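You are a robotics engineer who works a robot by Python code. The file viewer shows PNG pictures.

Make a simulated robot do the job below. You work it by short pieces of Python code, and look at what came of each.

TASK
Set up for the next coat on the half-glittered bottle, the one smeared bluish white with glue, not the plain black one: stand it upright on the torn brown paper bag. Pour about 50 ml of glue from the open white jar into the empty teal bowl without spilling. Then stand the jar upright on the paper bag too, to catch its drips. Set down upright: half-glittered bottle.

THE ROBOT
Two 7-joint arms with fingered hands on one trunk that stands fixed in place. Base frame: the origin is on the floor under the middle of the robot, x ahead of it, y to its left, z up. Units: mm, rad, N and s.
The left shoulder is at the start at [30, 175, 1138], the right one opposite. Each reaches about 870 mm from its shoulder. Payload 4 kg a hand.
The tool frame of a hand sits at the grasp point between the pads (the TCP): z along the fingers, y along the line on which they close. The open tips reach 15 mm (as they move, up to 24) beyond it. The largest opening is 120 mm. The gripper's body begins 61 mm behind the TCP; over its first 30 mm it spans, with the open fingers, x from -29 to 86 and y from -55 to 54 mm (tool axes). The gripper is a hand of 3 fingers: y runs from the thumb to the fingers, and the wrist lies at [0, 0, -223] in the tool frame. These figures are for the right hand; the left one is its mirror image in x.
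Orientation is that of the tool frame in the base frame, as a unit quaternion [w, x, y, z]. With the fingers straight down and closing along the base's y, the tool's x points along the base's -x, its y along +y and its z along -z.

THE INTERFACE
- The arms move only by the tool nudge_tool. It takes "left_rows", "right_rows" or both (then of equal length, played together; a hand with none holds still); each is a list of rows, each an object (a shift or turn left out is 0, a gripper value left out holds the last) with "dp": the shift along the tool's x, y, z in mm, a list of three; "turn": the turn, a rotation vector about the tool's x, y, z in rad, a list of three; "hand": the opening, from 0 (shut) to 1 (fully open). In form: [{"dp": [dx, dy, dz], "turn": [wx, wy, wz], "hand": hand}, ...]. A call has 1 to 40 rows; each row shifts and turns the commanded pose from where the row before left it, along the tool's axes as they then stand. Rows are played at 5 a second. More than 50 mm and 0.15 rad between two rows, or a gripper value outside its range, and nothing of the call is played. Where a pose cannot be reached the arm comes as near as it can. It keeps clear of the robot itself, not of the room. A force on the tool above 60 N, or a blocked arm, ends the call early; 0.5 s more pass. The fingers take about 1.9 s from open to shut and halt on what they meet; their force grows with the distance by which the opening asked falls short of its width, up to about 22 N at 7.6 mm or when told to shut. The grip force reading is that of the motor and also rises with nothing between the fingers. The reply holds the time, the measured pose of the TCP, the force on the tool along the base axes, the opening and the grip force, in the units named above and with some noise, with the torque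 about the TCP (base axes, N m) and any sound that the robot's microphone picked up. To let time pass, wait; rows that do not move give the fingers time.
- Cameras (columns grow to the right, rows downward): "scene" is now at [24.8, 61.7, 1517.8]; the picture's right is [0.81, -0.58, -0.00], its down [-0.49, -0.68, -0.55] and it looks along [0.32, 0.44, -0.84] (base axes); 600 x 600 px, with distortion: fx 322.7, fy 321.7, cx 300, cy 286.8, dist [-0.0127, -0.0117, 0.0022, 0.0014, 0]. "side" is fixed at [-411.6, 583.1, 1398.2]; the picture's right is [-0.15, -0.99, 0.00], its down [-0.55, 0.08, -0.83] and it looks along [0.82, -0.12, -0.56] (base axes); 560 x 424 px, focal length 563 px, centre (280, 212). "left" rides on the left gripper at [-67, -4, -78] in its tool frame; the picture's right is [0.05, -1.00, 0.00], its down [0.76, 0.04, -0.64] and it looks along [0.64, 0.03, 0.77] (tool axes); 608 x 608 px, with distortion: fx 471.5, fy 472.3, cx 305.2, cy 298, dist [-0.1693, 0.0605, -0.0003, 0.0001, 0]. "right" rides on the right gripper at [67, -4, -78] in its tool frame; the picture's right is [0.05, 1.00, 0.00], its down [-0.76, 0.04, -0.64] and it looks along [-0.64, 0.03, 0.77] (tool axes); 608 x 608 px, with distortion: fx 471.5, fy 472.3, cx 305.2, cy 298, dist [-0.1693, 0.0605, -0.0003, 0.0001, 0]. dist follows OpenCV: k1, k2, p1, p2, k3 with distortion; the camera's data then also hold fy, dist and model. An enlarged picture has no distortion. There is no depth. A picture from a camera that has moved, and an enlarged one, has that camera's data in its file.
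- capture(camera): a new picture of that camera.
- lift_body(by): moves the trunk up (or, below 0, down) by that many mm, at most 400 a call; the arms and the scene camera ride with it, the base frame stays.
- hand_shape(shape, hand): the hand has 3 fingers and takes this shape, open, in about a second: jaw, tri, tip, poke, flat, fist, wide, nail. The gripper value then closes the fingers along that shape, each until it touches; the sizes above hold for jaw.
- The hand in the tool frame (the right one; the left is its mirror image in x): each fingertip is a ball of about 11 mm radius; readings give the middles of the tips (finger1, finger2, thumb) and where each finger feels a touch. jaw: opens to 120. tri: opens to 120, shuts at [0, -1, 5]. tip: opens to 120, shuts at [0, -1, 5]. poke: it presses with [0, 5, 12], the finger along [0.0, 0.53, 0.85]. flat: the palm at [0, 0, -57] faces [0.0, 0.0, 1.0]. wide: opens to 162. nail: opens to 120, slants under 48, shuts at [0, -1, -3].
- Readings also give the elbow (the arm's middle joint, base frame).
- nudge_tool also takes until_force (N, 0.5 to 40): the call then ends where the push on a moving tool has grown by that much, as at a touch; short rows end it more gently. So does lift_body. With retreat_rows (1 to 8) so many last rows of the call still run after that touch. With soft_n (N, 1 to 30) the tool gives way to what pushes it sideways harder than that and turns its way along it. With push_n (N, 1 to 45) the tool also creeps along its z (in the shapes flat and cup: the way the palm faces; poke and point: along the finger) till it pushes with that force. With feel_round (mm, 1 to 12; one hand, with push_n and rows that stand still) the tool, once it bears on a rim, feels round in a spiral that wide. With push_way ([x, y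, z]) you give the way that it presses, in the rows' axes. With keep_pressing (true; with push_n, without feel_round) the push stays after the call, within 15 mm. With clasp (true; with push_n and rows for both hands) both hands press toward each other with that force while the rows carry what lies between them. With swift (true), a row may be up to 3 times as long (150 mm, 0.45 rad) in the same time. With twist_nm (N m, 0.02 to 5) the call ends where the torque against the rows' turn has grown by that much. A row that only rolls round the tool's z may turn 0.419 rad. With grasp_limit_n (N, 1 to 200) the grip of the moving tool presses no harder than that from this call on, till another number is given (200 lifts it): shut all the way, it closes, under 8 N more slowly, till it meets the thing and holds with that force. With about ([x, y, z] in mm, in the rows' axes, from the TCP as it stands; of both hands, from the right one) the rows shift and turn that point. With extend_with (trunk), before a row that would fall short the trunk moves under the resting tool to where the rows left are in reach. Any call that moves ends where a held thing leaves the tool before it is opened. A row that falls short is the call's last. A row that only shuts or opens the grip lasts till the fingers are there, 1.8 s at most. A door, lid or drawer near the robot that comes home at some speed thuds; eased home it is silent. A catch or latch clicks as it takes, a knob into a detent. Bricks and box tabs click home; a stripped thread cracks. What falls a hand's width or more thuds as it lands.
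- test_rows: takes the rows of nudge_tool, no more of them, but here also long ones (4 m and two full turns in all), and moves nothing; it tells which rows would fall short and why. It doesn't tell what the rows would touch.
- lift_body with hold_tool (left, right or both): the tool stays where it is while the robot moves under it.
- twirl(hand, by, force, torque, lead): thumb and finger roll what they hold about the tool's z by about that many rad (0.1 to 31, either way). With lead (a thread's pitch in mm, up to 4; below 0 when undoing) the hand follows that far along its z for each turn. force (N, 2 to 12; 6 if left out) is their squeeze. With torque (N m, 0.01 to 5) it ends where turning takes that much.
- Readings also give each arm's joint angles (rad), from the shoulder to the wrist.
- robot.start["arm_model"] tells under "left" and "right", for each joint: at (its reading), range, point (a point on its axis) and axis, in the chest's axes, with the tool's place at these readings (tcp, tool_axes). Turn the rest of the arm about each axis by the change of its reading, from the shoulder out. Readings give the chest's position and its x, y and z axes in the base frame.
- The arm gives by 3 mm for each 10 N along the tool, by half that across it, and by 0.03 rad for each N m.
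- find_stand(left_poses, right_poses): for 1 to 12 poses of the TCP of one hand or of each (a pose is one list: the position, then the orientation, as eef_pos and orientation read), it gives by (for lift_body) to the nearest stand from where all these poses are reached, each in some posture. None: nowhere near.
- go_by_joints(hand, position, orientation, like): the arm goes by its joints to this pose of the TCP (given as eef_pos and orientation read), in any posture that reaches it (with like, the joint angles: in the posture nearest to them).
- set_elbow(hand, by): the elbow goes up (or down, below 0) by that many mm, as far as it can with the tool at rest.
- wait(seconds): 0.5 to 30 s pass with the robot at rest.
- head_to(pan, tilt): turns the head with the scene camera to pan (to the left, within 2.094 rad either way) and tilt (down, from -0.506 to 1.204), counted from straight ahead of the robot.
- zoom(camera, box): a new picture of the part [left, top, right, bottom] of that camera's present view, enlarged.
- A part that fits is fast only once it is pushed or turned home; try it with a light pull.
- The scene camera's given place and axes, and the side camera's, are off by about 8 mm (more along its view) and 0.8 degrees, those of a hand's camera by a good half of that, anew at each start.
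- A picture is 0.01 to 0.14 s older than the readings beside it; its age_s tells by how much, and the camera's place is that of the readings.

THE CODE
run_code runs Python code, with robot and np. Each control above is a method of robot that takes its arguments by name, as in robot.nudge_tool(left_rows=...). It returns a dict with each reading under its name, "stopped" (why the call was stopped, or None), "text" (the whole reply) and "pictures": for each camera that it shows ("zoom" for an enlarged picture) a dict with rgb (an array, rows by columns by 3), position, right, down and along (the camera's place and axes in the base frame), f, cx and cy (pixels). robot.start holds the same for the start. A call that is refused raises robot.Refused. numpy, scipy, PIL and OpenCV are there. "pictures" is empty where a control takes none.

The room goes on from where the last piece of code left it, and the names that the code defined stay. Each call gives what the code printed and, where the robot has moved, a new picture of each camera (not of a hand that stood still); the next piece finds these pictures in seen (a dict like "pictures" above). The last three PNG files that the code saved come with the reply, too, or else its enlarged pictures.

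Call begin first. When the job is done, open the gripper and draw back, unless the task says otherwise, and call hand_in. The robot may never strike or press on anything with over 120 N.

Request:
begin()

```text
The code runs in /workdir/runs/start0.
time: 0.0
left_eef_pos: [282.8, 395.2, 1134.4]
left_orientation: [0.0, 0.001, 1.0, 0.001]
left_contact_force: [-0.3, -0.2, -0.5]
left_wrist_torque: [0.02, -0.03, -0.02]
left_opening: 119.8
left_gripper_force: 0.0
left_shape: jaw
left_fingertips: [[-14.0, 71.8, 4.6], [14.6, 71.0, 4.9], [-0.4, -71.8, 3.0]]
left_joint angles: [0.431, -0.169, -0.044, 2.028, -0.351, 1.14, 1.22]
left_elbow: [9.6, 282.2, 1454.2]
right_eef_pos: [442.4, 72.0, 1053.1]
right_orientation: [0.001, 0.0, 1.0, 0.0]
right_contact_force: [0.8, 0.0, 0.3]
right_wrist_torque: [-0.02, -0.01, -0.02]
right_opening: 119.7
right_gripper_force: 0.1
right_shape: jaw
right_fingertips: [[14.8, 70.4, 5.2], [-15.2, 69.7, 5.0], [-0.7, -72.3, 3.2]]
right_joint angles: [-0.527, 0.724, 0.101, 1.593, -0.403, 1.072, -0.723]
right_elbow: [239.4, -135.1, 1397.0]
trunk travel left (down, up): [-200.0, 340.0]
chest position: [0.3, 0.1, 1137.4]
chest axes: [[1.0, 0.0, -0.0003], [0.0, 1.0, -0.0001], [0.0003, 0.0001, 1.0]]
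head pan, tilt: [0.946, 0.991]
at 0 s; pictures: scene, right, left, side
```

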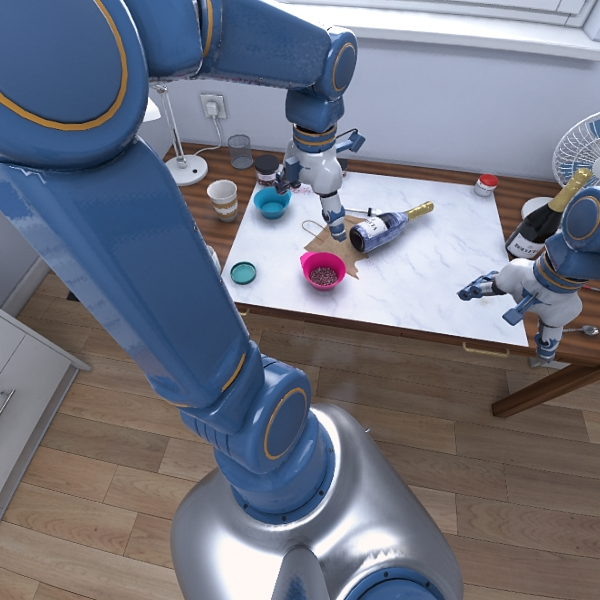

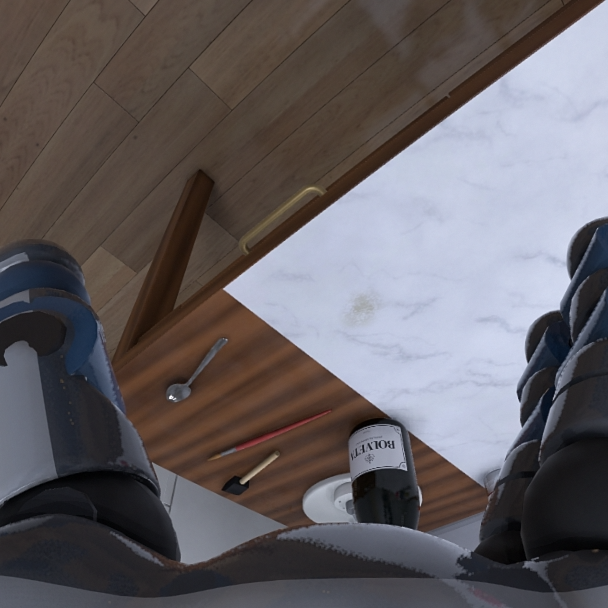

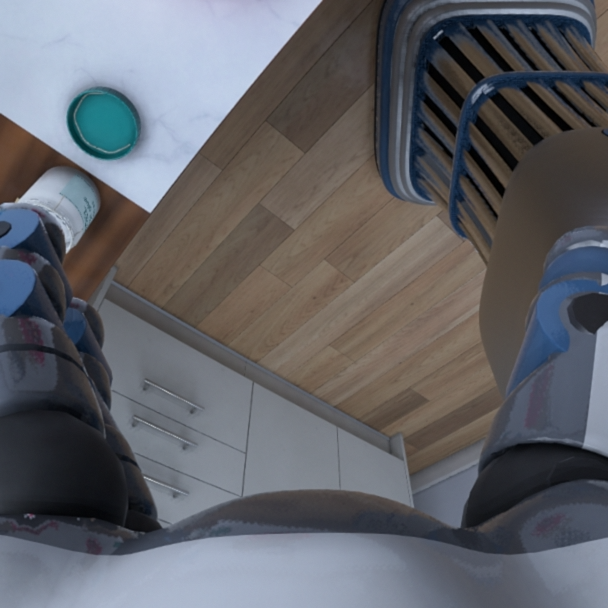

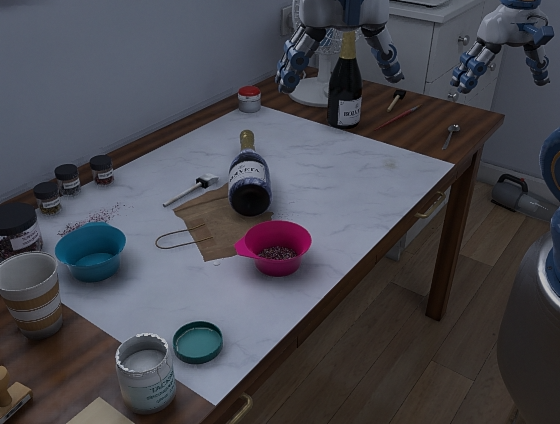

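```python
import pprint
s=robot.start
print([k for k in s])
pprint.pprint(s['arm_model'])
for k,v in s['pictures'].items(): print(k,{a:b for a,b in v.items() if a!='rgb'})
r=robot.zoom(camera='side',box=[130,110,330,290]); z1=r['pictures']['zoom']
r=robot.zoom(camera='side',box=[0,200,240,424]); z2=r['pictures']['zoom']
r=robot.zoom(camera='scene',box=[270,170,450,310]); z3=r['pictures']['zoom']
print({a:b for a,b in z3.items() if a!='rgb'}, z3['rgb'].shape)
```

```text
['stopped', 'text', 'time', 'left_eef_pos', 'left_orientation', 'left_contact_force', 'left_wrist_torque', 'left_opening', 'left_gripper_force', 'left_shape', 'left_fingertips', 'left_joint angles', 'left_elbow', 'right_eef_pos', 'right_orientation', 'right_contact_force', 'right_wrist_torque', 'right_opening', 'right_gripper_force', 'right_shape', 'right_fingertips', 'right_joint angles', 'right_elbow', 'trunk travel left (down, up)', 'chest position', 'chest axes', 'head pan, tilt', 'pictures', 'arm_model']
{'left': {'at': [0.43162,
                 -0.1693,
                 -0.04416,
                 2.02877,
                 -0.35029,
                 1.1404,
                 1.21981],
          'axis': [[-0.0003, 0.3428, 0.9394],
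                   [-0.4183, 0.8532, -0.3115],
                   [0.1533, -0.2717, -0.9501],
                   [-0.4574, 0.8328, -0.312],
                   [-0.8535, -0.3125, 0.4171],
                   [-0.3438, 0.939, 0.0],
                   [-0.0003, -0.0001, 1.0]],
          'point': [[29.7, 120.1, -150.1],
                    [29.7, 174.9, 0.2],
                    [14.4, 202.1, 95.1],
                    [10.2, 282.7, 316.5],
                    [103.1, 329.9, 306.3],
                    [281.4, 395.2, 219.1],
                    [281.4, 395.2, 149.1]],
          'range': [[-2.25147, 2.25147],
                    [-1.46608, 2.05949],
                    [-2.56563, 2.56563],
                    [0.03491, 2.56563],
                    [-2.86234, 2.86234],
                    [-2.00713, 2.00713],
                    [-3.00197, 3.00197]],
          'slides': [False, False, False, False, False, False, False],
          'tcp': [281.4, 395.2, -3.5],
          'tool_axes': [[-1.0, 0.0001, -0.0003],
                        [0.0001, 1.0, 0.0001],
                        [0.0003, 0.0001, -1.0]]},
 'right': {'at': [-0.52657,
                  0.72414,
                  0.1014,
                  1.59331,
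                  -0.40369,
                  1.07128,
                  -0.72204],
           'axis': [[0.0003, 0.343, -0.9394],
                    [-0.5027, 0.8121, 0.2964],
                    [0.5725, 0.0559, 0.818],
                    [-0.5657, 0.7491, 0.3448],
                    [0.5805, 0.6587, -0.4787],
                    [-0.7503, 0.6611, -0.0002],
                    [0.0003, 0.0001, -1.0]],
           'point': [[29.7, -120.2, -150.1],
                     [29.7, -175.1, 0.2],
                     [86.8, -169.5, 81.9],
                     [241.6, -132.7, 255.9],
                     [319.7, -65.4, 237.9],
                     [441.0, 72.2, 137.9],
                     [441.0, 72.2, 67.9]],
           'range': [[-2.25147, 2.25147],
                     [-1.46608, 2.05949],
                     [-2.56563, 2.56563],
                     [0.03491, 2.56563],
                     [-2.86234, 2.86234],
                     [-2.00713, 2.00713],
                     [-3.00197, 3.00197]],
           'slides': [False, False, False, False, False, False, False],
           'tcp': [441.0, 72.2, -84.7],
           'tool_axes': [[-1.0, 0.0001, -0.0003],
                         [0.0001, 1.0, 0.0001],
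                         [0.0003, 0.0001, -1.0]]}}
scene {'position': array([  24.8,   61.7, 1517.8]), 'right': array([ 8.114e-01, -5.845e-01, -2.000e-04]), 'down': array([-0.489 , -0.6787, -0.548 ]), 'along': array([ 0.3202,  0.4447, -0.8365]), 'f': 322.7, 'cx': 300.0, 'cy': 286.8, 'fy': 321.7, 'dist': array([-0.0127, -0.0117,  0.0022,  0.0014,  0.    ]), 'model': 'radial', 'age_s': 0.109}
right {'position': array([ 375.2,   68.4, 1132.4]), 'right': array([-0.054 ,  0.9985, -0.0016]), 'down': array([0.764 , 0.0423, 0.6439]), 'along': array([ 0.643 ,  0.0335, -0.7651]), 'f': 471.5, 'cx': 305.2, 'cy': 298.0, 'fy': 472.3, 'dist': array([-1.693e-01,  6.050e-02, -3.000e-04,  1.000e-04,  0.000e+00]), 'model': 'radial', 'age_s': 0.123}
left {'position': array([ 350.1,  391.8, 1214.5]), 'right': array([-5.490e-02, -9.985e-01, -4.000e-04]), 'down': array([-0.7642,  0.0417,  0.6437]), 'along': array([-0.6427,  0.0356, -0.7653]), 'f': 471.5, 'cx': 305.2, 'cy': 298.0, 'fy': 472.3, 'dist': array([-1.693e-01,  6.050e-02, -3.000e-04,  1.000e-04,  0.000e+00]), 'model': 'radial', 'age_s': 0.11}
side {'position': array([-411.6,  583.1, 1398.2]), 'right': array([-0.1475, -0.9891,  0.    ]), 'down': array([-0.5529,  0.0825, -0.8291]), 'along': array([ 0.8201, -0.1223, -0.5591]), 'f': 563.1, 'cx': 280.0, 'cy': 212.0, 'age_s': 0.104}
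{'position': array([  24.8,   61.7, 1517.8]), 'right': array([ 8.114e-01, -5.845e-01, -2.000e-04]), 'down': array([-0.489 , -0.6787, -0.548 ]), 'along': array([ 0.3202,  0.4447, -0.8365]), 'f': 1069.8, 'cx': 100.0, 'cy': 457.2, 'age_s': 0.109} (600, 600, 3)
at 0 s; pictures: 002_zoom.png, 003_zoom.png, 004_zoom.png
```

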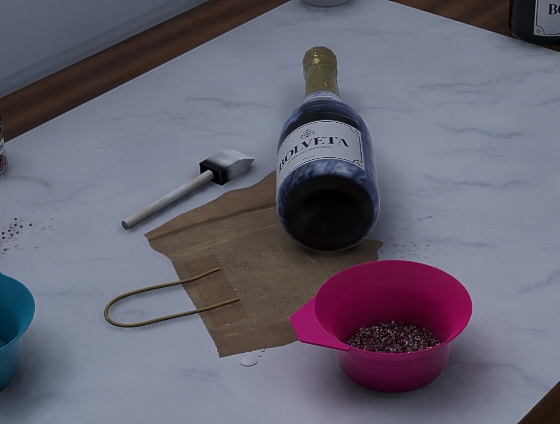

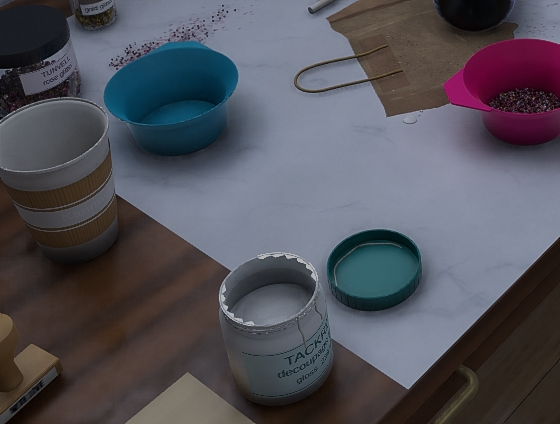

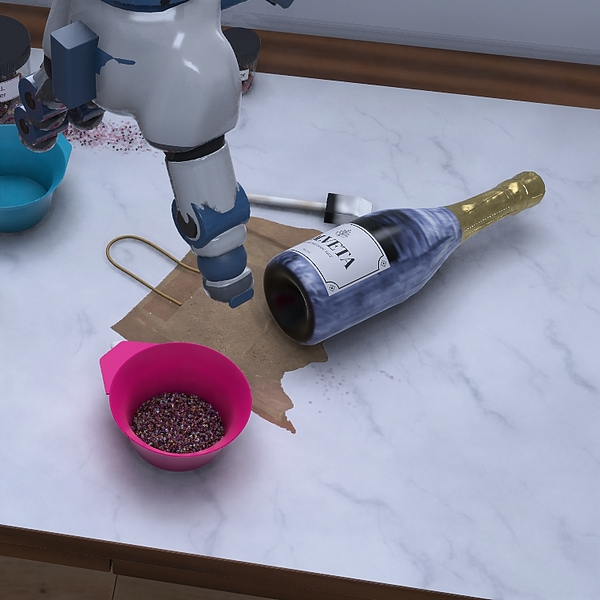

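```python
import cv2
from PIL import Image
from scipy.spatial.transform import Rotation as Rot
np.set_printoptions(precision=3,suppress=True,linewidth=150)
def ray(p,u,v):
    f=p['f'];fy=p.get('fy',f)
    if p.get('dist') is not None:
        K=np.array([[f,0,p['cx']],[0,fy,p['cy']],[0,0,1.]])
        x,y=cv2.undistortPointsIter(np.array([[[u,v]]],float),K,np.array(p['dist'],float),None,None,(3,100,1e-9))[0,0]
    else: x=(u-p['cx'])/f;y=(v-p['cy'])/fy
    d=x*np.array(p['right'])+y*np.array(p['down'])+np.array(p['along'])
    return np.array(p['position'],float),d/np.linalg.norm(d)
def onz(p,u,v,z):
    o,d=ray(p,u,v);return o+d*(z-o[2])/d[2]
def proj(p,P):
    P=np.atleast_2d(P)-np.array(p['position'])
    X=np.stack([P@p['right'],P@p['down'],P@p['along']],1)
    f=p['f'];fy=p.get('fy',f)
    x=X[:,0]/X[:,2];y=X[:,1]/X[:,2]
    if p.get('dist') is not None:
        k1,k2,p1,p2,k3=p['dist'];r2=x*x+y*y;g=1+k1*r2+k2*r2*r2+k3*r2**3
        x,y=x*g+2*p1*x*y+p2*(r2+2*x*x),y*g+p1*(r2+2*y*y)+2*p2*x*y
    return np.stack([f*x+p['cx'],fy*y+p['cy']],1)
def tri(*obs):
    A=np.zeros((3,3));b=np.zeros(3);R=[]
    for p,u,v in obs:
        o,d=ray(p,u,v);M=np.eye(3)-np.outer(d,d);A+=M;b+=M@o;R.append((o,M))
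    P=np.linalg.solve(A,b)
    return P,[round(float(np.linalg.norm(M@(P-o))),1) for o,M in R]
S0=s['pictures']
print('mat near-left corner',tri((S0['scene'],231,302),(S0['side'],216,405),(S0['left'],150,212)))
print('mat near-right corner',tri((S0['scene'],528,346),(S0['side'],454,163),(S0['right'],223,289)))
print('lid',tri((S0['scene'],243,272),(S0['side'],198,342),(S0['left'],104,122)))
print('bag corner L',tri((z3,111,328),(z1,220,357)))
print('bag corner far',tri((z3,250,217),(z1,145,235)))
print('handle tip',tri((z3,108,243),(z1,105,313)))
print('bottle bottom',tri((z3,288,302),(z1,326,212)))
print('bottle top',tri((z3,540,185),(z1,319,52)))
print('teal',tri((S0['scene'],272,200),(S0['side'],90,243)))
print('pink',tri((z3,181,398),(z1,393,305)))
```

```text
mat near-left corner (array([112.775, 581.942, 726.765]), [35.2, 17.4, 25.3])
mat near-right corner (array([703.508, -10.56 , 733.824]), [8.6, 4.5, 5.9])
lid (array([208.82 , 612.809, 746.373]), [5.4, 5.7, 7.1])
bag corner L (array([425.694, 599.924, 726.123]), [3.1, 3.1])
bag corner far (array([658.885, 663.18 , 692.988]), [5.6, 5.6])
handle tip (array([487.945, 690.588, 731.691]), [5.1, 5.1])
bottle bottom (array([554.634, 499.606, 771.538]), [3.9, 3.9])
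bottle top (array([869.377, 473.046, 768.752]), [6.7, 6.7])
teal (array([440.286, 799.664, 778.128]), [6.1, 6.1])
pink (array([400.041, 463.91 , 782.256]), [2.8, 2.8])
at 0 s; pictures: none, as the robot has not moved
```

```python
from scipy.optimize import least_squares
AM=s['arm_model']
def q2R(q): return Rot.from_quat([q[1],q[2],q[3],q[0]]).as_matrix()
def R2q(R):
    x,y,z,w=Rot.from_matrix(R).as_quat();return [float(w),float(x),float(y),float(z)]
def rv(v): return Rot.from_rotvec(v).as_matrix()
def Rz(a): return rv([0,0,np.radians(a)])
def Rx(a): return rv([np.radians(a),0,0])
def Ry(a): return rv([0,np.radians(a),0])
def fk(h,q,cz=1137.4,full=False):
    m=AM[h];R=np.eye(3);t=np.zeros(3);pts=[]
    for i in range(7):
        a=np.array(m['axis'][i]);a=a/np.linalg.norm(a);p=np.array(m['point'][i])
        pts.append(R@p+t+[0,0,cz])
        Ri=rv(a*(q[i]-m['at'][i]));t=t+R@(p-Ri@p);R=R@Ri
    P=R@np.array(m['tcp'])+t+[0,0,cz];Rt=R@np.array(m['tool_axes']).T
    return (P,Rt,np.array(pts)) if full else (P,Rt)
def ik(h,P,R,q0,cz=1137.4,w=0.5,margin=0.04):
    rg=np.array(AM[h]['range']);lo=rg[:,0]+margin;hi=rg[:,1]-margin
    q0=np.clip(q0,lo+1e-3,hi-1e-3)
    def f(q):
        p,r=fk(h,q,cz);return np.r_[p-P,200*Rot.from_matrix(r@R.T).as_rotvec(),w*(q-q0)]
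    o=least_squares(f,q0,bounds=(lo,hi),max_nfev=60)
    return o.x,float(np.linalg.norm(o.fun[:6]))
ST={}
def upd(r):
    ST.update({k:v for k,v in r.items() if k not in('pictures','text')});return r
upd(s)
def pose(h): return np.array(ST[h+'_eef_pos'],float),q2R(ST[h+'_orientation'])
def show(h='left'):
    P,R=pose(h)
    print(h,'t',ST['time'],'P',P,'x',R[:,0],'y',R[:,1],'z',R[:,2],'F',ST[h+'_contact_force'],'T',ST[h+'_wrist_torque'],'open',ST[h+'_opening'],'g',ST[h+'_gripper_force'],'q',ST[h+'_joint angles'],'elb',ST[h+'_elbow'],'cz',ST['chest position'][2],'stop',ST['stopped'])
def mkrows(P0,R0,way,step=30,ang=0.1):
    rows=[];P,R=np.array(P0,float),R0
    for P1,R1 in way:
        P1=np.array(P1,float);w=Rot.from_matrix(R1@R.T).as_rotvec()
        n=int(max(1,np.ceil(np.linalg.norm(P1-P)/step),np.ceil(np.linalg.norm(w)/ang)))
        Pa,Ra=P,R
        for i in range(1,n+1):
            Pn=Pa+(P1-Pa)*i/n;Rn=rv(w*i/n)@Ra
            rows.append({'dp':[float(x) for x in R.T@(Pn-P)],'turn':[float(x) for x in Rot.from_matrix(R.T@Rn).as_rotvec()]})
            P,R=Pn,Rn
    return rows
def test(h,way,step=45,ang=0.14):
    P,R=pose(h);rows=mkrows(P,R,way,step,ang)
    if len(rows)>40: rows=mkrows(P,R,way,150,0.4)
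    return robot.test_rows(**{h+'_rows':rows})['text']
def move(h,way,step=30,ang=0.1,hand=None,**kw):
    P,R=pose(h);rows=mkrows(P,R,way,step,ang)
    if hand is not None: rows[0]['hand']=hand
    for i in range(0,len(rows),40):
        r=upd(robot.nudge_tool(**{h+'_rows':rows[i:i+40]},**kw))
        if r['stopped']: print('STOPPED',r['stopped']);break
    return r
Rdown=np.array([[-1,0,0],[0,1,0],[0,0,-1.]])
def Rtool(az,tilt,roll=0):
    # tilt 0: straight down; 90: horizontal toward azimuth az
    return Rz(az)@Ry(-tilt)@Rdown@Rz(roll)
print(Rtool(0,40))
print(fk('left',s['left_joint angles'],full=True))
print(onz(S0['side'],148,395,730),onz(S0['side'],142,352,815),onz(S0['side'],216,405,730),onz(S0['left'],150,212,730))
print(test('left',[([450,480,1080],Rtool(20,45))]))
```

```text
[[-0.766  0.     0.643]
 [ 0.     1.     0.   ]
 [-0.643  0.    -0.766]]
(array([ 281.795,  395.334, 1134.092]), array([[-1.   ,  0.001,  0.001],
       [ 0.001,  1.   ,  0.001],
       [-0.001,  0.001, -1.   ]]), array([[  29.7  ,  120.1  ,  987.3  ],
       [  29.7  ,  174.9  , 1137.6  ],
       [  14.422,  202.122, 1232.497],
       [  10.289,  282.748, 1453.889],
       [ 103.223,  329.896, 1443.761],
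       [ 281.618,  395.113, 1356.691],
       [ 281.673,  395.183, 1286.691]]))
[132.762 693.081 730.   ] [136.2   690.263 815.   ] [101.363 597.675 730.   ] [ 86.457 591.307 730.   ]
every row is in reach
left fingertips at the last pose, as now bent (base frame): [[438.0, 552.0, 1087.0], [418.0, 544.0, 1066.0], [475.0, 413.0, 1078.0]]
at 0 s; pictures: scene, side
```

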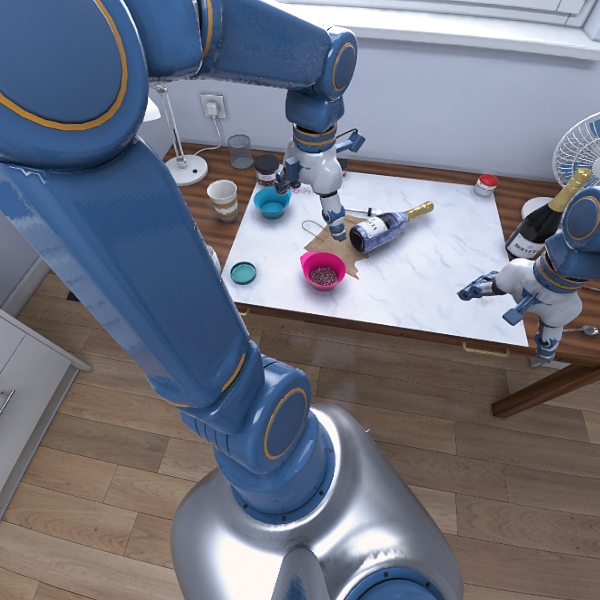

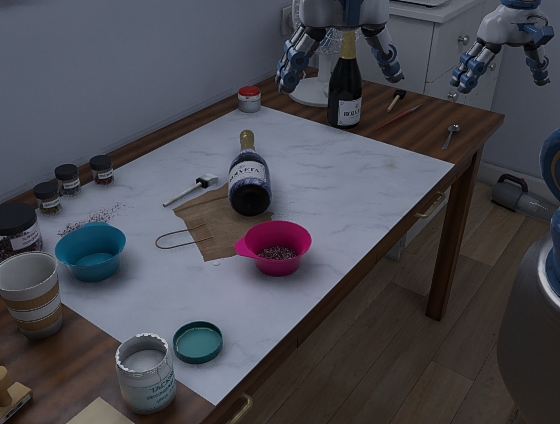

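```python
r=move('left',[([530,490,1030],Rtool(20,60))]);show()
V={}
V['a']=robot.capture(camera='left')['pictures']['left']
```

```text
left t 2.8 P [ 529.3  490.9 1030.4] x [-0.47  -0.174 -0.866] y [-0.345  0.939 -0.001] z [ 0.813  0.298 -0.501] F [-1.1, -0.5, -0.5] T [0.01, -0.02, 0.02] open 119.8 g 0.0 q [1.005, 0.433, 0.452, 2.011, -0.021, -0.449, 1.037] elb [135.6, 402.1, 1361.2] cz 1137.5 stop None
at 3 s; pictures: scene, left, side
```

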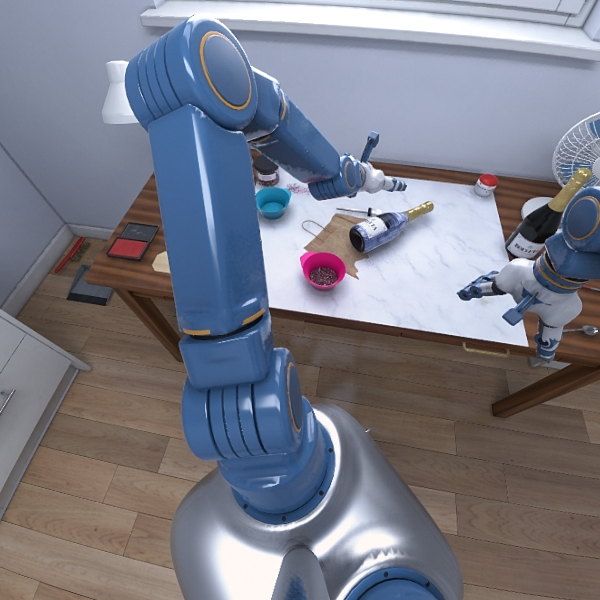

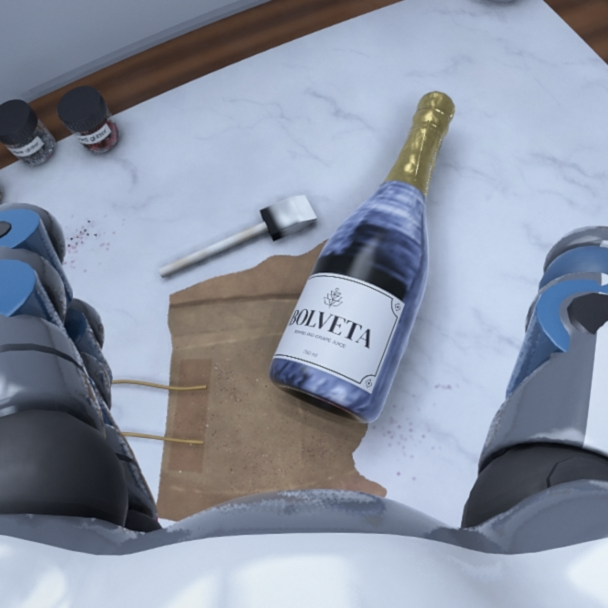

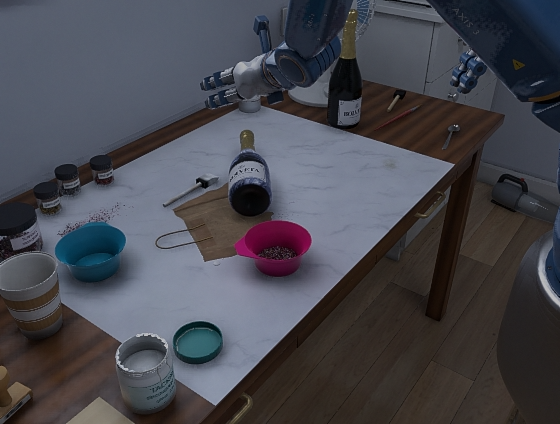

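```python
def cap(n,c='left'):
    V[n]=robot.capture(camera=c)['pictures'][c];return V[n]
def save(n,sc=1.5,name=None):
    im=Image.fromarray(V[n]['rgb']);im=im.resize((int(im.width*sc),int(im.height*sc)),Image.LANCZOS);im.save((name or n)+'.png')
r=move('left',[([400,440,1000],Rtool(35,55))]);show();cap('b')
r=move('left',[([400,660,1000],Rtool(45,55))]);show();cap('c')
r=move('left',[([190,640,1000],Rtool(80,50))]);show();cap('d')
for n in 'bcd': save(n,1)
```

```text
left t 4.3 P [400.  441.1 997.9] x [-0.47  -0.328 -0.82 ] y [-0.572  0.82  -0.001] z [ 0.673  0.468 -0.573] F [-0.7, -0.3, -0.3] T [0.05, 0.01, -0.01] open 119.8 g 0.0 q [0.965, 0.264, 0.374, 2.494, 0.246, -0.806, 1.061] elb [110.5, 363.6, 1401.7] cz 1137.4 stop None
left t 6.4 P [ 400.7  659.8 1001.9] x [-0.403 -0.41  -0.818] y [-0.71   0.704 -0.003] z [ 0.577  0.58  -0.575] F [-0.1, -0.6, 0.3] T [0.04, 0.0, 0.01] open 119.8 g 0.1 q [1.157, 0.407, 0.257, 1.908, 0.061, -0.384, 1.159] elb [104.0, 413.4, 1361.7] cz 1137.4 stop None
left t 8.5 P [ 190.3  639.5 1002.8] x [-0.115 -0.629 -0.769] y [-0.984  0.176  0.003] z [ 0.133  0.758 -0.639] F [-0.3, 0.7, 0.3] T [-0.02, 0.02, -0.01] open 119.8 g 0.1 q [1.166, 0.143, 0.037, 2.321, 0.522, -0.595, 1.159] elb [67.6, 358.2, 1415.7] cz 1137.4 stop None
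at 8 s; pictures: scene, left, side, b.png, c.png, d.png
```

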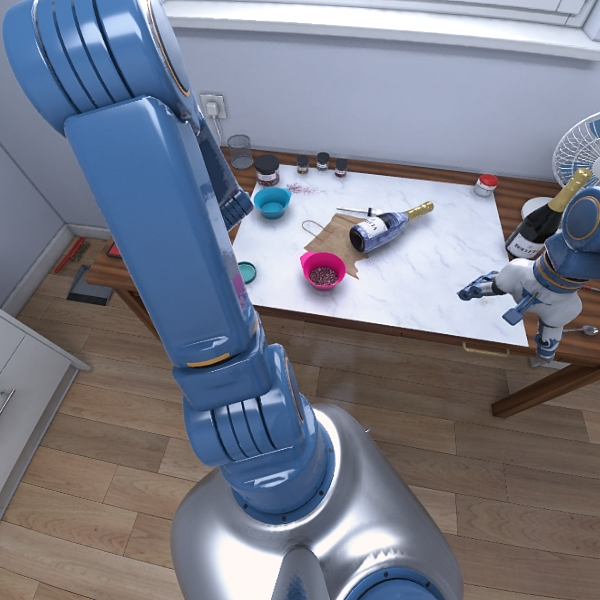

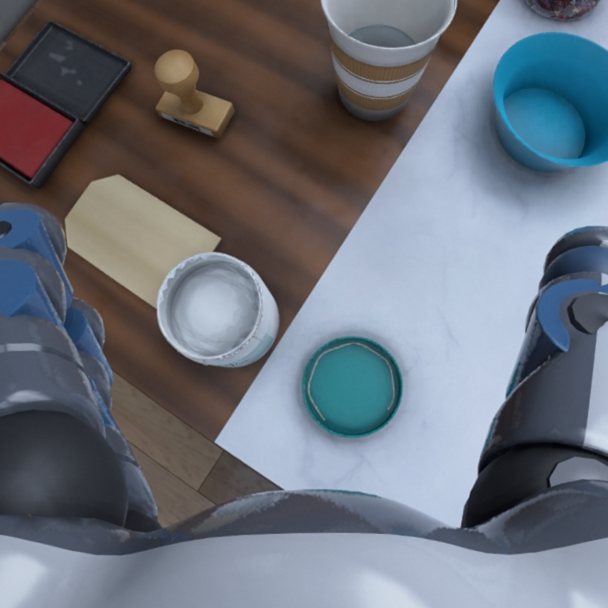

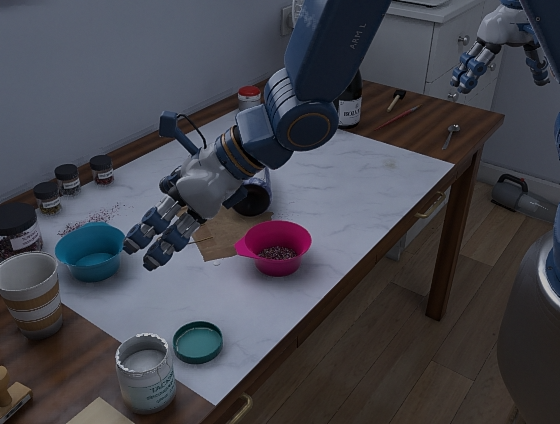

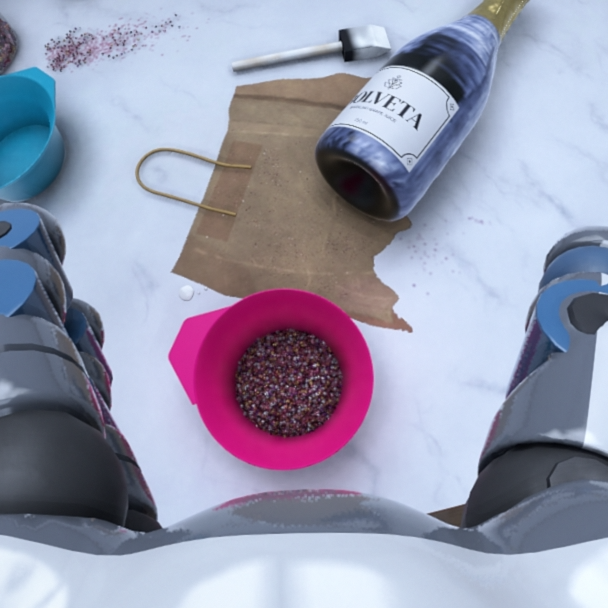

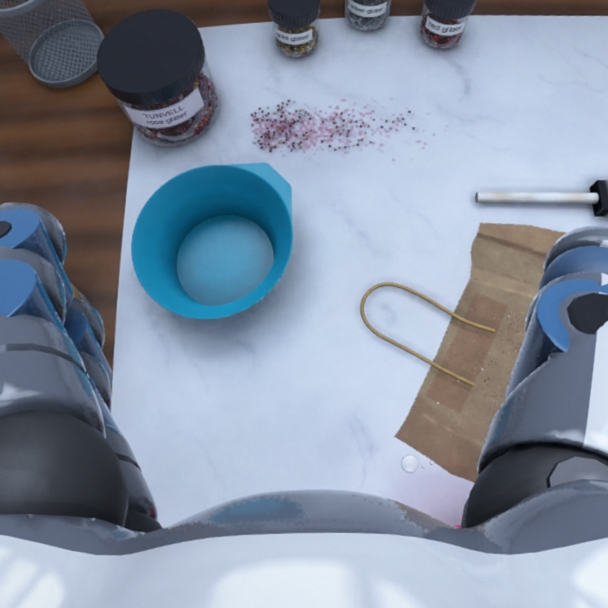

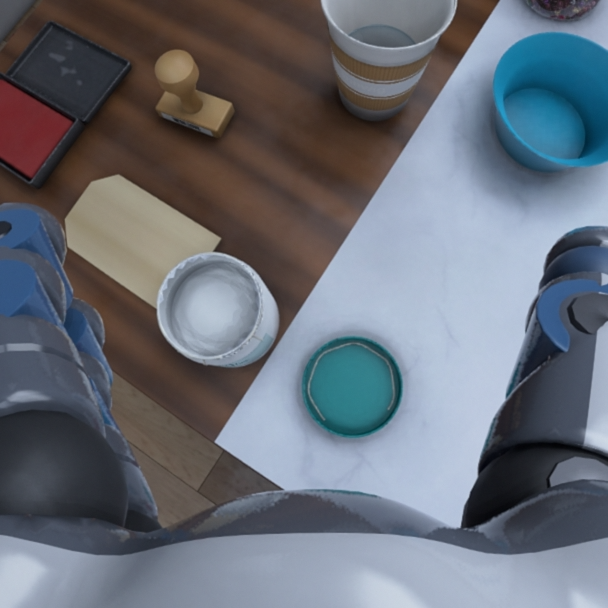

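```python
a,b,c,d=[V[k] for k in 'abcd']
print('bag far corner',tri((a,170,294),(b,236,86),(c,480,223)))
print('bag near corner',tri((b,172,272),(c,395,436)))
print('drop',tri((b,187,292),(c,409,464)))
print('handle end1',tri((a,206,387),(b,251,167),(c,495,331)))
print('handle end2',tri((a,203,442),(b,236,214),(c,474,384)))
print('brush end',tri((a,162,273),(b,233,67),(c,476,198)))
print('mat corner',tri((d,215,442),(S0['left'],150,212)),tri((d,215,442),(S0['side'],216,405)))
print('label corner',tri((a,368,382),(b,410,161)))
print('label corner2',tri((a,397,307),(b,452,106)))
print('label logo',tri((a,333,297),(b,394,83)))
print('teal bottom',tri((c,225,260),(d,540,128)))
print('lid',tri((d,352,387),(S0['left'],104,124)))
r=robot.zoom(camera='left',box=[140,230,300,390]);V['dz']=r['pictures']['zoom']
r=robot.zoom(camera='side',box=[100,320,200,420]);V['sz']=r['pictures']['zoom']
```

```text
bag far corner (array([590.637, 652.729, 742.767]), [1.6, 1.3, 1.2])
bag near corner (array([412.866, 593.041, 739.545]), [0.4, 0.4])
drop (array([405.234, 571.749, 740.099]), [1.1, 1.1])
handle end1 (array([524.542, 588.346, 746.702]), [1.2, 0.8, 1.0])
handle end2 (array([482.429, 574.767, 744.173]), [1.2, 0.6, 1.1])
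brush end (array([607.444, 669.009, 742.292]), [1.4, 1.0, 1.2])
mat corner (array([ 92.086, 590.659, 734.597]), [3.2, 3.2]) (array([ 95.625, 595.036, 737.913]), [2.5, 2.5])
label corner (array([558.129, 466.289, 815.268]), [0.5, 0.5])
label corner2 (array([613.721, 461.998, 817.601]), [0.7, 0.7])
label logo (array([606.212, 506.137, 820.644]), [0.7, 0.7])
teal bottom (array([423.792, 790.92 , 733.028]), [1.7, 1.7])
lid (array([204.794, 610.184, 746.325]), [3.5, 3.5])
at 8 s; pictures: 017_zoom.png, 018_zoom.png
```

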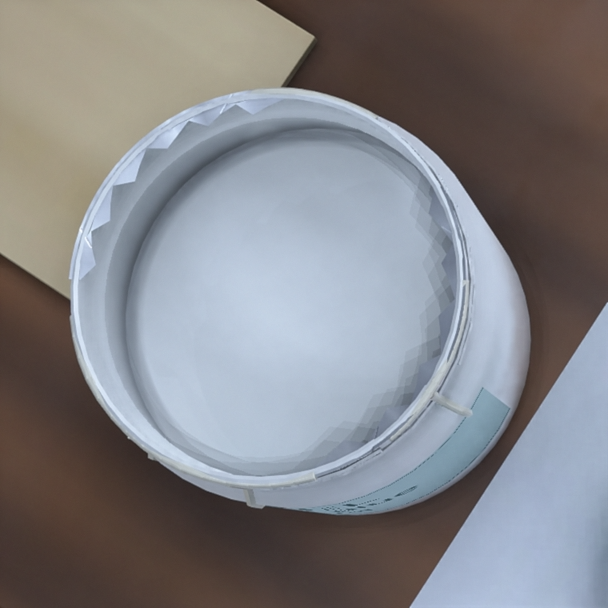

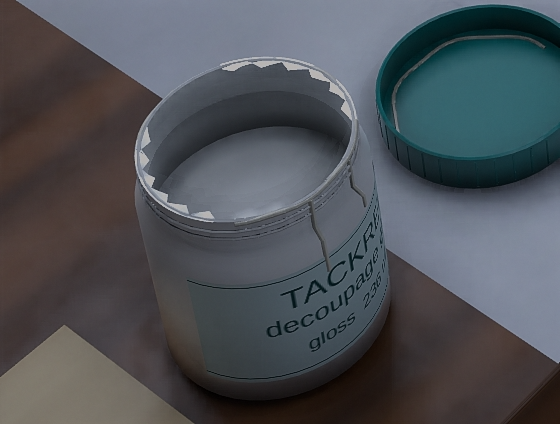

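```python
for n,pts in [('a',[(270,376),(379,417),(312,272),(420,305),(383,183),(426,197),(418,104),(454,112),(437,93)]),('b',[(316,152),(405,216),(360,90),(463,146),(470,13),(501,36)])]:
    for u,v in pts: print(n,u,v,onz(V[n],u,v,782))
def ortho(p,z,x0=50,x1=950,y0=300,y1=950,sc=1):
    xs=np.arange(x0,x1,1/sc);ys=np.arange(y1,y0,-1/sc);X,Y=np.meshgrid(xs,ys)
    P=np.stack([X.ravel(),Y.ravel(),np.full(X.size,z)],1);uv=proj(p,P).astype(np.float32)
    dd=(P-p['position']);cosang=(dd@p['along'])/np.linalg.norm(dd,axis=1);uv[cosang<0.68]=-1
    im=cv2.remap(p['rgb'],uv[:,0].reshape(X.shape),uv[:,1].reshape(X.shape),cv2.INTER_CUBIC)
    for x in range(int(np.ceil(x0/50)*50),x1,50):
        cv2.line(im,(int((x-x0)*sc),0),(int((x-x0)*sc),im.shape[0]),(255,255,0),1);cv2.putText(im,str(x),(int((x-x0)*sc)+2,12),0,0.4,(255,0,0),1)
    for y in range(int(np.ceil(y0/50)*50),y1,50):
        cv2.line(im,(0,int((y1-y)*sc)),(im.shape[1],int((y1-y)*sc)),(255,255,0),1);cv2.putText(im,str(y),(2,int((y1-y)*sc)-2),0,0.4,(255,0,0),1)
    return im
Image.fromarray(ortho(b,741,300,750,350,750,2)).save('o1.png')
Image.fromarray(ortho(a,782,450,900,350,700,2)).save('o2.png')
```

```text
a 270 376 [546.455 535.045 782.   ]
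a 379 417 [542.691 450.067 782.   ]
a 312 272 [635.139 531.666 782.   ]
a 420 305 [634.276 443.171 782.   ]
a 383 183 [732.761 499.53  782.   ]
a 426 197 [730.46  460.937 782.   ]
a 418 104 [829.578 490.415 782.   ]
a 454 112 [830.931 455.865 782.   ]
a 437 93 [849.218 475.973 782.   ]
b 316 152 [546.919 536.914 782.   ]
b 405 216 [536.073 452.601 782.   ]
b 360 90 [615.838 538.203 782.   ]
b 463 146 [613.428 443.197 782.   ]
b 470 13 [744.733 499.206 782.   ]
b 501 36 [735.571 464.527 782.   ]
at 8 s; pictures: o1.png, o2.png
```

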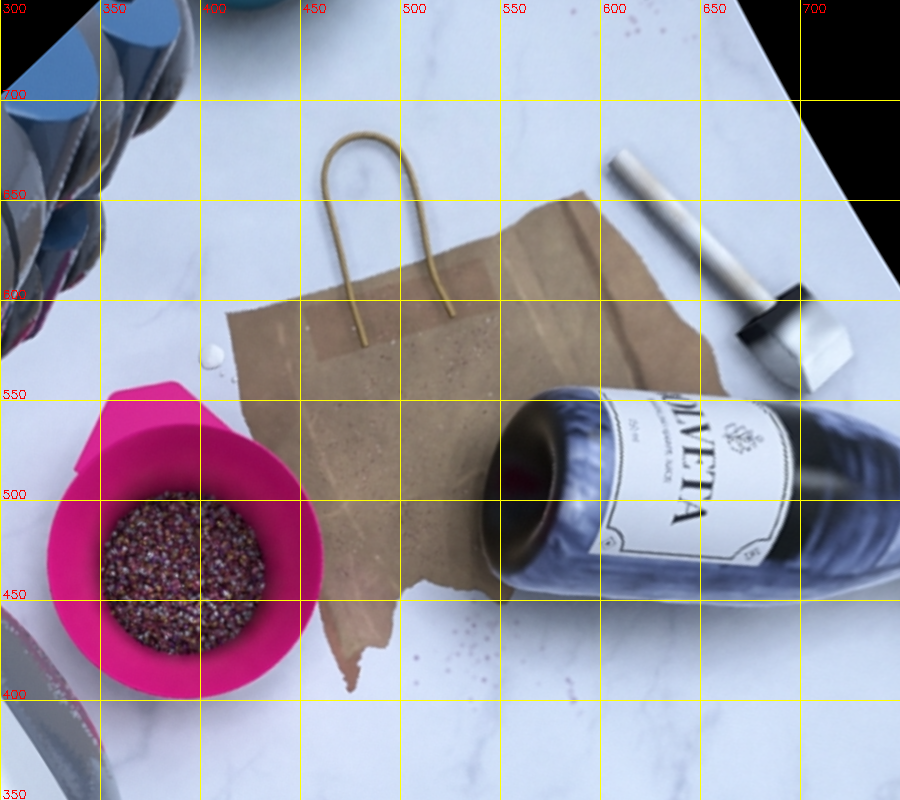

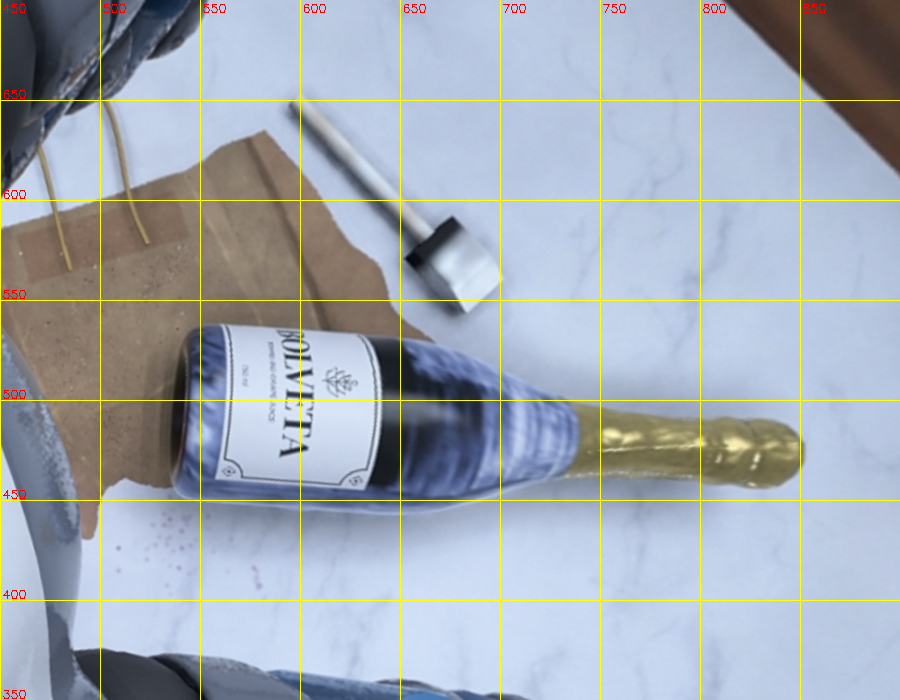

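```python
B0=np.array([537,494,784.]);baz=-3.7;bu=Rz(baz)@np.array([1,0,0.])
def gpose(sx,fw,side,depth=10,flip=0):
    R=Rz(baz)@Rx(side)@Ry(-fw)@Rdown@Rz(flip)
    return B0+bu*sx+R[:,2]*depth,R
q0=np.array([1.1,1.0,0.3,0.8,0,0.8,1.2])
for cz in (940,980):
  for fw in (5,10,15,20,25):
    for side in (0,10,15):
        P,R=gpose(112,fw,side);q,e=ik('left',P,R,q0,cz)
        W=P-223*R[:,2]
        print(cz,fw,side,round(e,1),round(np.linalg.norm(W-[29.7,174.9,cz])),q)
```

```text
940 5 0 23.8 680 [ 0.476  1.237  0.433  0.225 -0.702  1.399  1.104]
940 5 10 11.4 661 [ 0.409  1.248  0.224  0.224 -0.665  1.354  1.139]
940 5 15 5.6 652 [ 0.375  1.258  0.118  0.225 -0.648  1.332  1.162]
940 10 0 13.2 664 [ 0.489  1.234  0.418  0.225 -0.64   1.358  1.082]
940 10 10 0.7 645 [ 0.405  1.239  0.058  0.228 -0.455  1.302  1.1  ]
940 10 15 0.0 636 [ 0.368  1.104 -0.03   0.537 -0.489  1.117  1.203]
940 15 0 2.8 648 [ 0.496  1.228  0.333  0.226 -0.505  1.313  1.049]
940 15 10 0.0 629 [ 0.431  1.035  0.054  0.652 -0.44   1.02   1.169]
940 15 15 0.0 620 [ 0.393  0.993  0.003  0.767 -0.516  0.927  1.246]
940 20 0 0.0 633 [ 0.528  1.051  0.176  0.594 -0.306  1.054  1.06 ]
940 20 10 0.0 614 [ 0.466  0.951  0.086  0.835 -0.449  0.849  1.186]
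940 20 15 0.0 605 [ 0.432  0.921  0.049  0.92  -0.554  0.773  1.276]
940 25 0 0.0 618 [ 0.581  0.966  0.226  0.79  -0.305  0.877  1.061]
940 25 10 0.0 600 [ 0.502  0.892  0.11   0.969 -0.443  0.697  1.183]
940 25 15 0.0 591 [ 0.443  0.868  0.026  1.04  -0.514  0.618  1.26 ]
980 5 0 22.4 677 [ 0.494  1.294  0.43   0.224 -0.703  1.344  1.101]
980 5 10 10.1 659 [ 0.42   1.304  0.14   0.225 -0.585  1.292  1.138]
980 5 15 4.5 651 [ 0.395  1.316  0.119  0.225 -0.652  1.276  1.176]
980 10 0 11.9 662 [ 0.507  1.291  0.409  0.225 -0.633  1.302  1.077]
980 10 10 0.0 643 [ 0.417  1.249 -0.005  0.33  -0.4    1.19   1.119]
980 10 15 0.0 634 [ 0.385  1.149 -0.041  0.568 -0.49   1.039  1.223]
980 15 0 1.6 646 [ 0.515  1.287  0.329  0.226 -0.501  1.256  1.041]
980 15 10 0.0 628 [ 0.448  1.084  0.041  0.676 -0.439  0.944  1.177]
980 15 15 0.0 619 [ 0.405  1.046 -0.02   0.783 -0.511  0.853  1.26 ]
980 20 0 0.0 631 [ 0.547  1.1    0.172  0.618 -0.305  0.979  1.053]
980 20 10 0.0 613 [ 0.479  1.005  0.065  0.848 -0.443  0.775  1.189]
980 20 15 0.0 604 [ 0.426  0.979 -0.013  0.93  -0.512  0.692  1.271]
980 25 0 0.0 617 [ 0.598  1.022  0.218  0.802 -0.303  0.808  1.047]
980 25 10 0.0 599 [ 0.51   0.951  0.083  0.977 -0.432  0.623  1.179]
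980 25 15 0.0 590 [ 0.443  0.93  -0.017  1.046 -0.492  0.541  1.259]
at 8 s; pictures: none, as the robot has not moved
```

```python
r=move('left',[([400,560,1090],Rtool(30,35)),([560,490,1110],Rtool(0,25))]);show()
r=upd(robot.lift_body(by=-160));show();show('right')
```

```text
left t 12.6 P [ 557.5  489.5 1109.8] x [-0.907 -0.    -0.422] y [ 0.     1.    -0.002] z [ 0.422 -0.002 -0.907] F [1.1, -0.5, 0.0] T [-0.03, 0.0, 0.02] open 119.8 g 0.0 q [0.946, 0.567, 0.749, 1.237, 2.522, -0.974, -1.806] elb [168.4, 407.3, 1339.1] cz 1137.9 stop None
left t 15.1 P [557.5 490.1 949.3] x [-0.907 -0.002 -0.422] y [-0.002  1.    -0.002] z [ 0.422 -0.002 -0.907] F [-1.1, -0.2, -0.3] T [-0.01, 0.03, 0.0] open 119.8 g 0.1 q [0.956, 0.571, 0.763, 1.246, 2.51, -0.969, -1.799] elb [164.1, 409.9, 1179.7] cz 981.2 stop None
right t 15.1 P [443.1  72.9 893.8] x [-1.     0.    -0.002] y [0. 1. 0.] z [ 0.002  0.    -1.   ] F [0.1, -0.2, -0.1] T [0.03, -0.02, -0.01] open 119.7 g 0.0 q [-0.524, 0.728, 0.103, 1.595, -0.407, 1.066, -0.719] elb [243.5, -130.7, 1233.7] cz 981.2 stop None
at 15 s; pictures: scene, right, left, side
```

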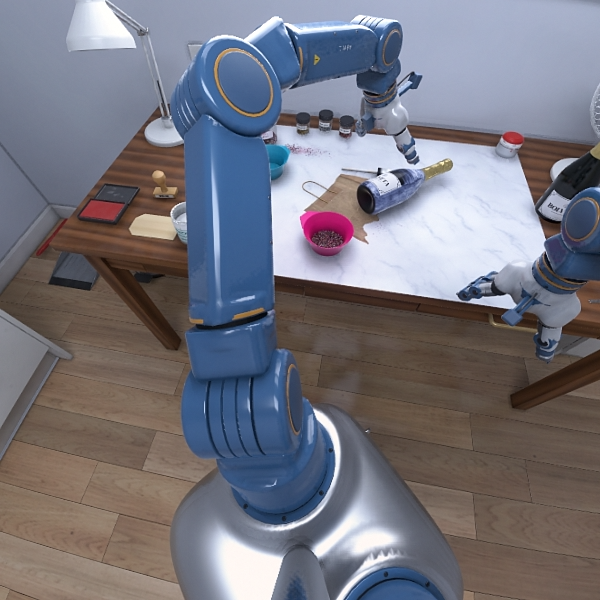

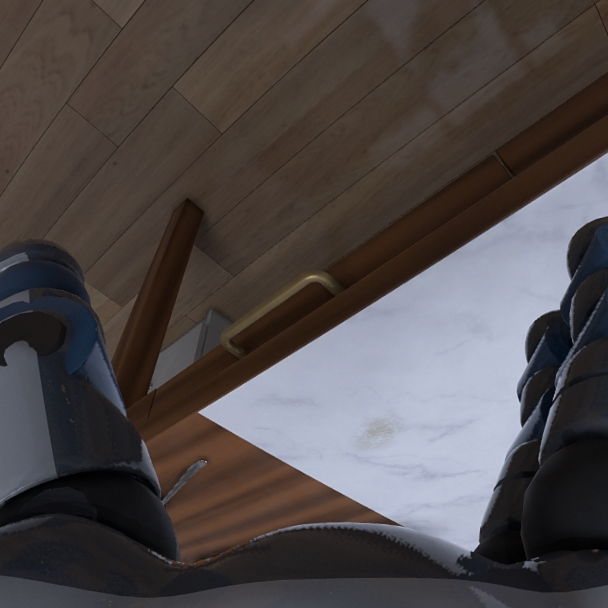

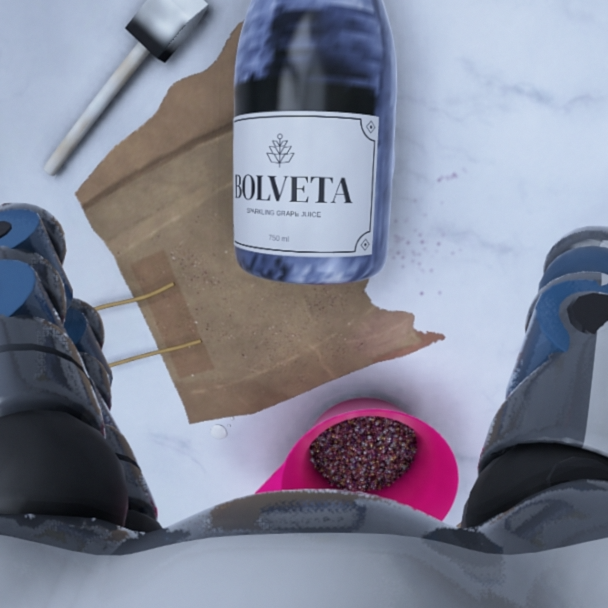

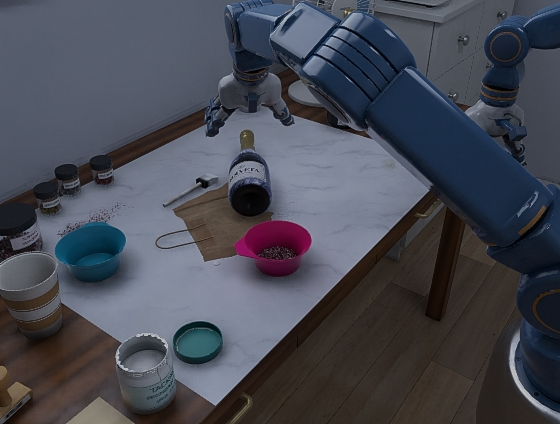

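```python
e=cap('e')
for u,v in [(235,250),(389,250),(234,180),(394,180),(234,110),(397,110),(238,50),(395,50),(312,284)]: print(u,v,onz(e,u,v,784))
print('logo',tri((a,333,297),(b,394,83),(e,280,151)))
print('label corner',tri((a,368,382),(b,410,161),(e,365,245)))
print('bag corner',tri((b,172,272),(c,395,436),(e,189,423)))
print('bag tip',tri((b,412,331),(e,445,337)))
r=move('left',[([540,480,1010],Rtool(0,25))]);show()
P,R=np.array([540,480,1010.]),Rtool(baz,22)
q,er=ik('left',P,R,np.array([0.8,0.6,0.4,1.3,-0.4,0.9,1.1]),ST['chest position'][2]);print(q,er)
r=upd(robot.go_by_joints(hand='left',position=list(map(float,P)),orientation=R2q(R),like=list(map(float,q))));show()
```

```text
235 250 [545.24  533.389 784.   ]
389 250 [541.301 445.742 784.   ]
234 180 [584.445 530.829 784.   ]
394 180 [580.282 442.483 784.   ]
234 110 [622.047 528.1   784.   ]
397 110 [617.735 440.129 784.   ]
238 50 [653.436 523.857 784.   ]
395 50 [649.209 440.378 784.   ]
312 284 [523.364 490.362 784.   ]
logo (array([598.239, 502.785, 833.212]), [3.9, 2.0, 2.6])
label corner (array([553.028, 464.981, 826.506]), [3.3, 1.8, 2.1])
bag corner (array([411.975, 591.042, 741.705]), [1.4, 2.3, 3.3])
bag tip (array([473.639, 403.222, 748.425]), [1.2, 1.2])
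left t 16.2 P [ 537.9  479.2 1010.2] x [-0.907 -0.002 -0.422] y [-0.002  1.    -0.002] z [ 0.422 -0.002 -0.907] F [0.9, 0.2, -0.6] T [-0.02, -0.04, 0.05] open 119.8 g 0.0 q [0.981, 0.464, 0.817, 1.237, 2.567, -1.072, -1.808] elb [149.2, 392.2, 1206.0] cz 981.1 stop None
[ 0.732  0.45   0.442  1.139 -0.362  1.125  1.144] 0.0008042841431898496
left t 21.5 P [ 539.9  481.  1009.4] x [-0.927  0.062 -0.369] y [ 0.067  0.998 -0.001] z [ 0.368 -0.026 -0.929] F [0.3, -0.2, -0.1] T [0.06, -0.01, 0.01] open 119.8 g 0.1 q [0.675, 0.443, 0.356, 1.126, -0.311, 1.131, 1.114] elb [174.1, 364.2, 1213.3] cz 978.1 stop None
at 21 s; pictures: scene, left, side
```

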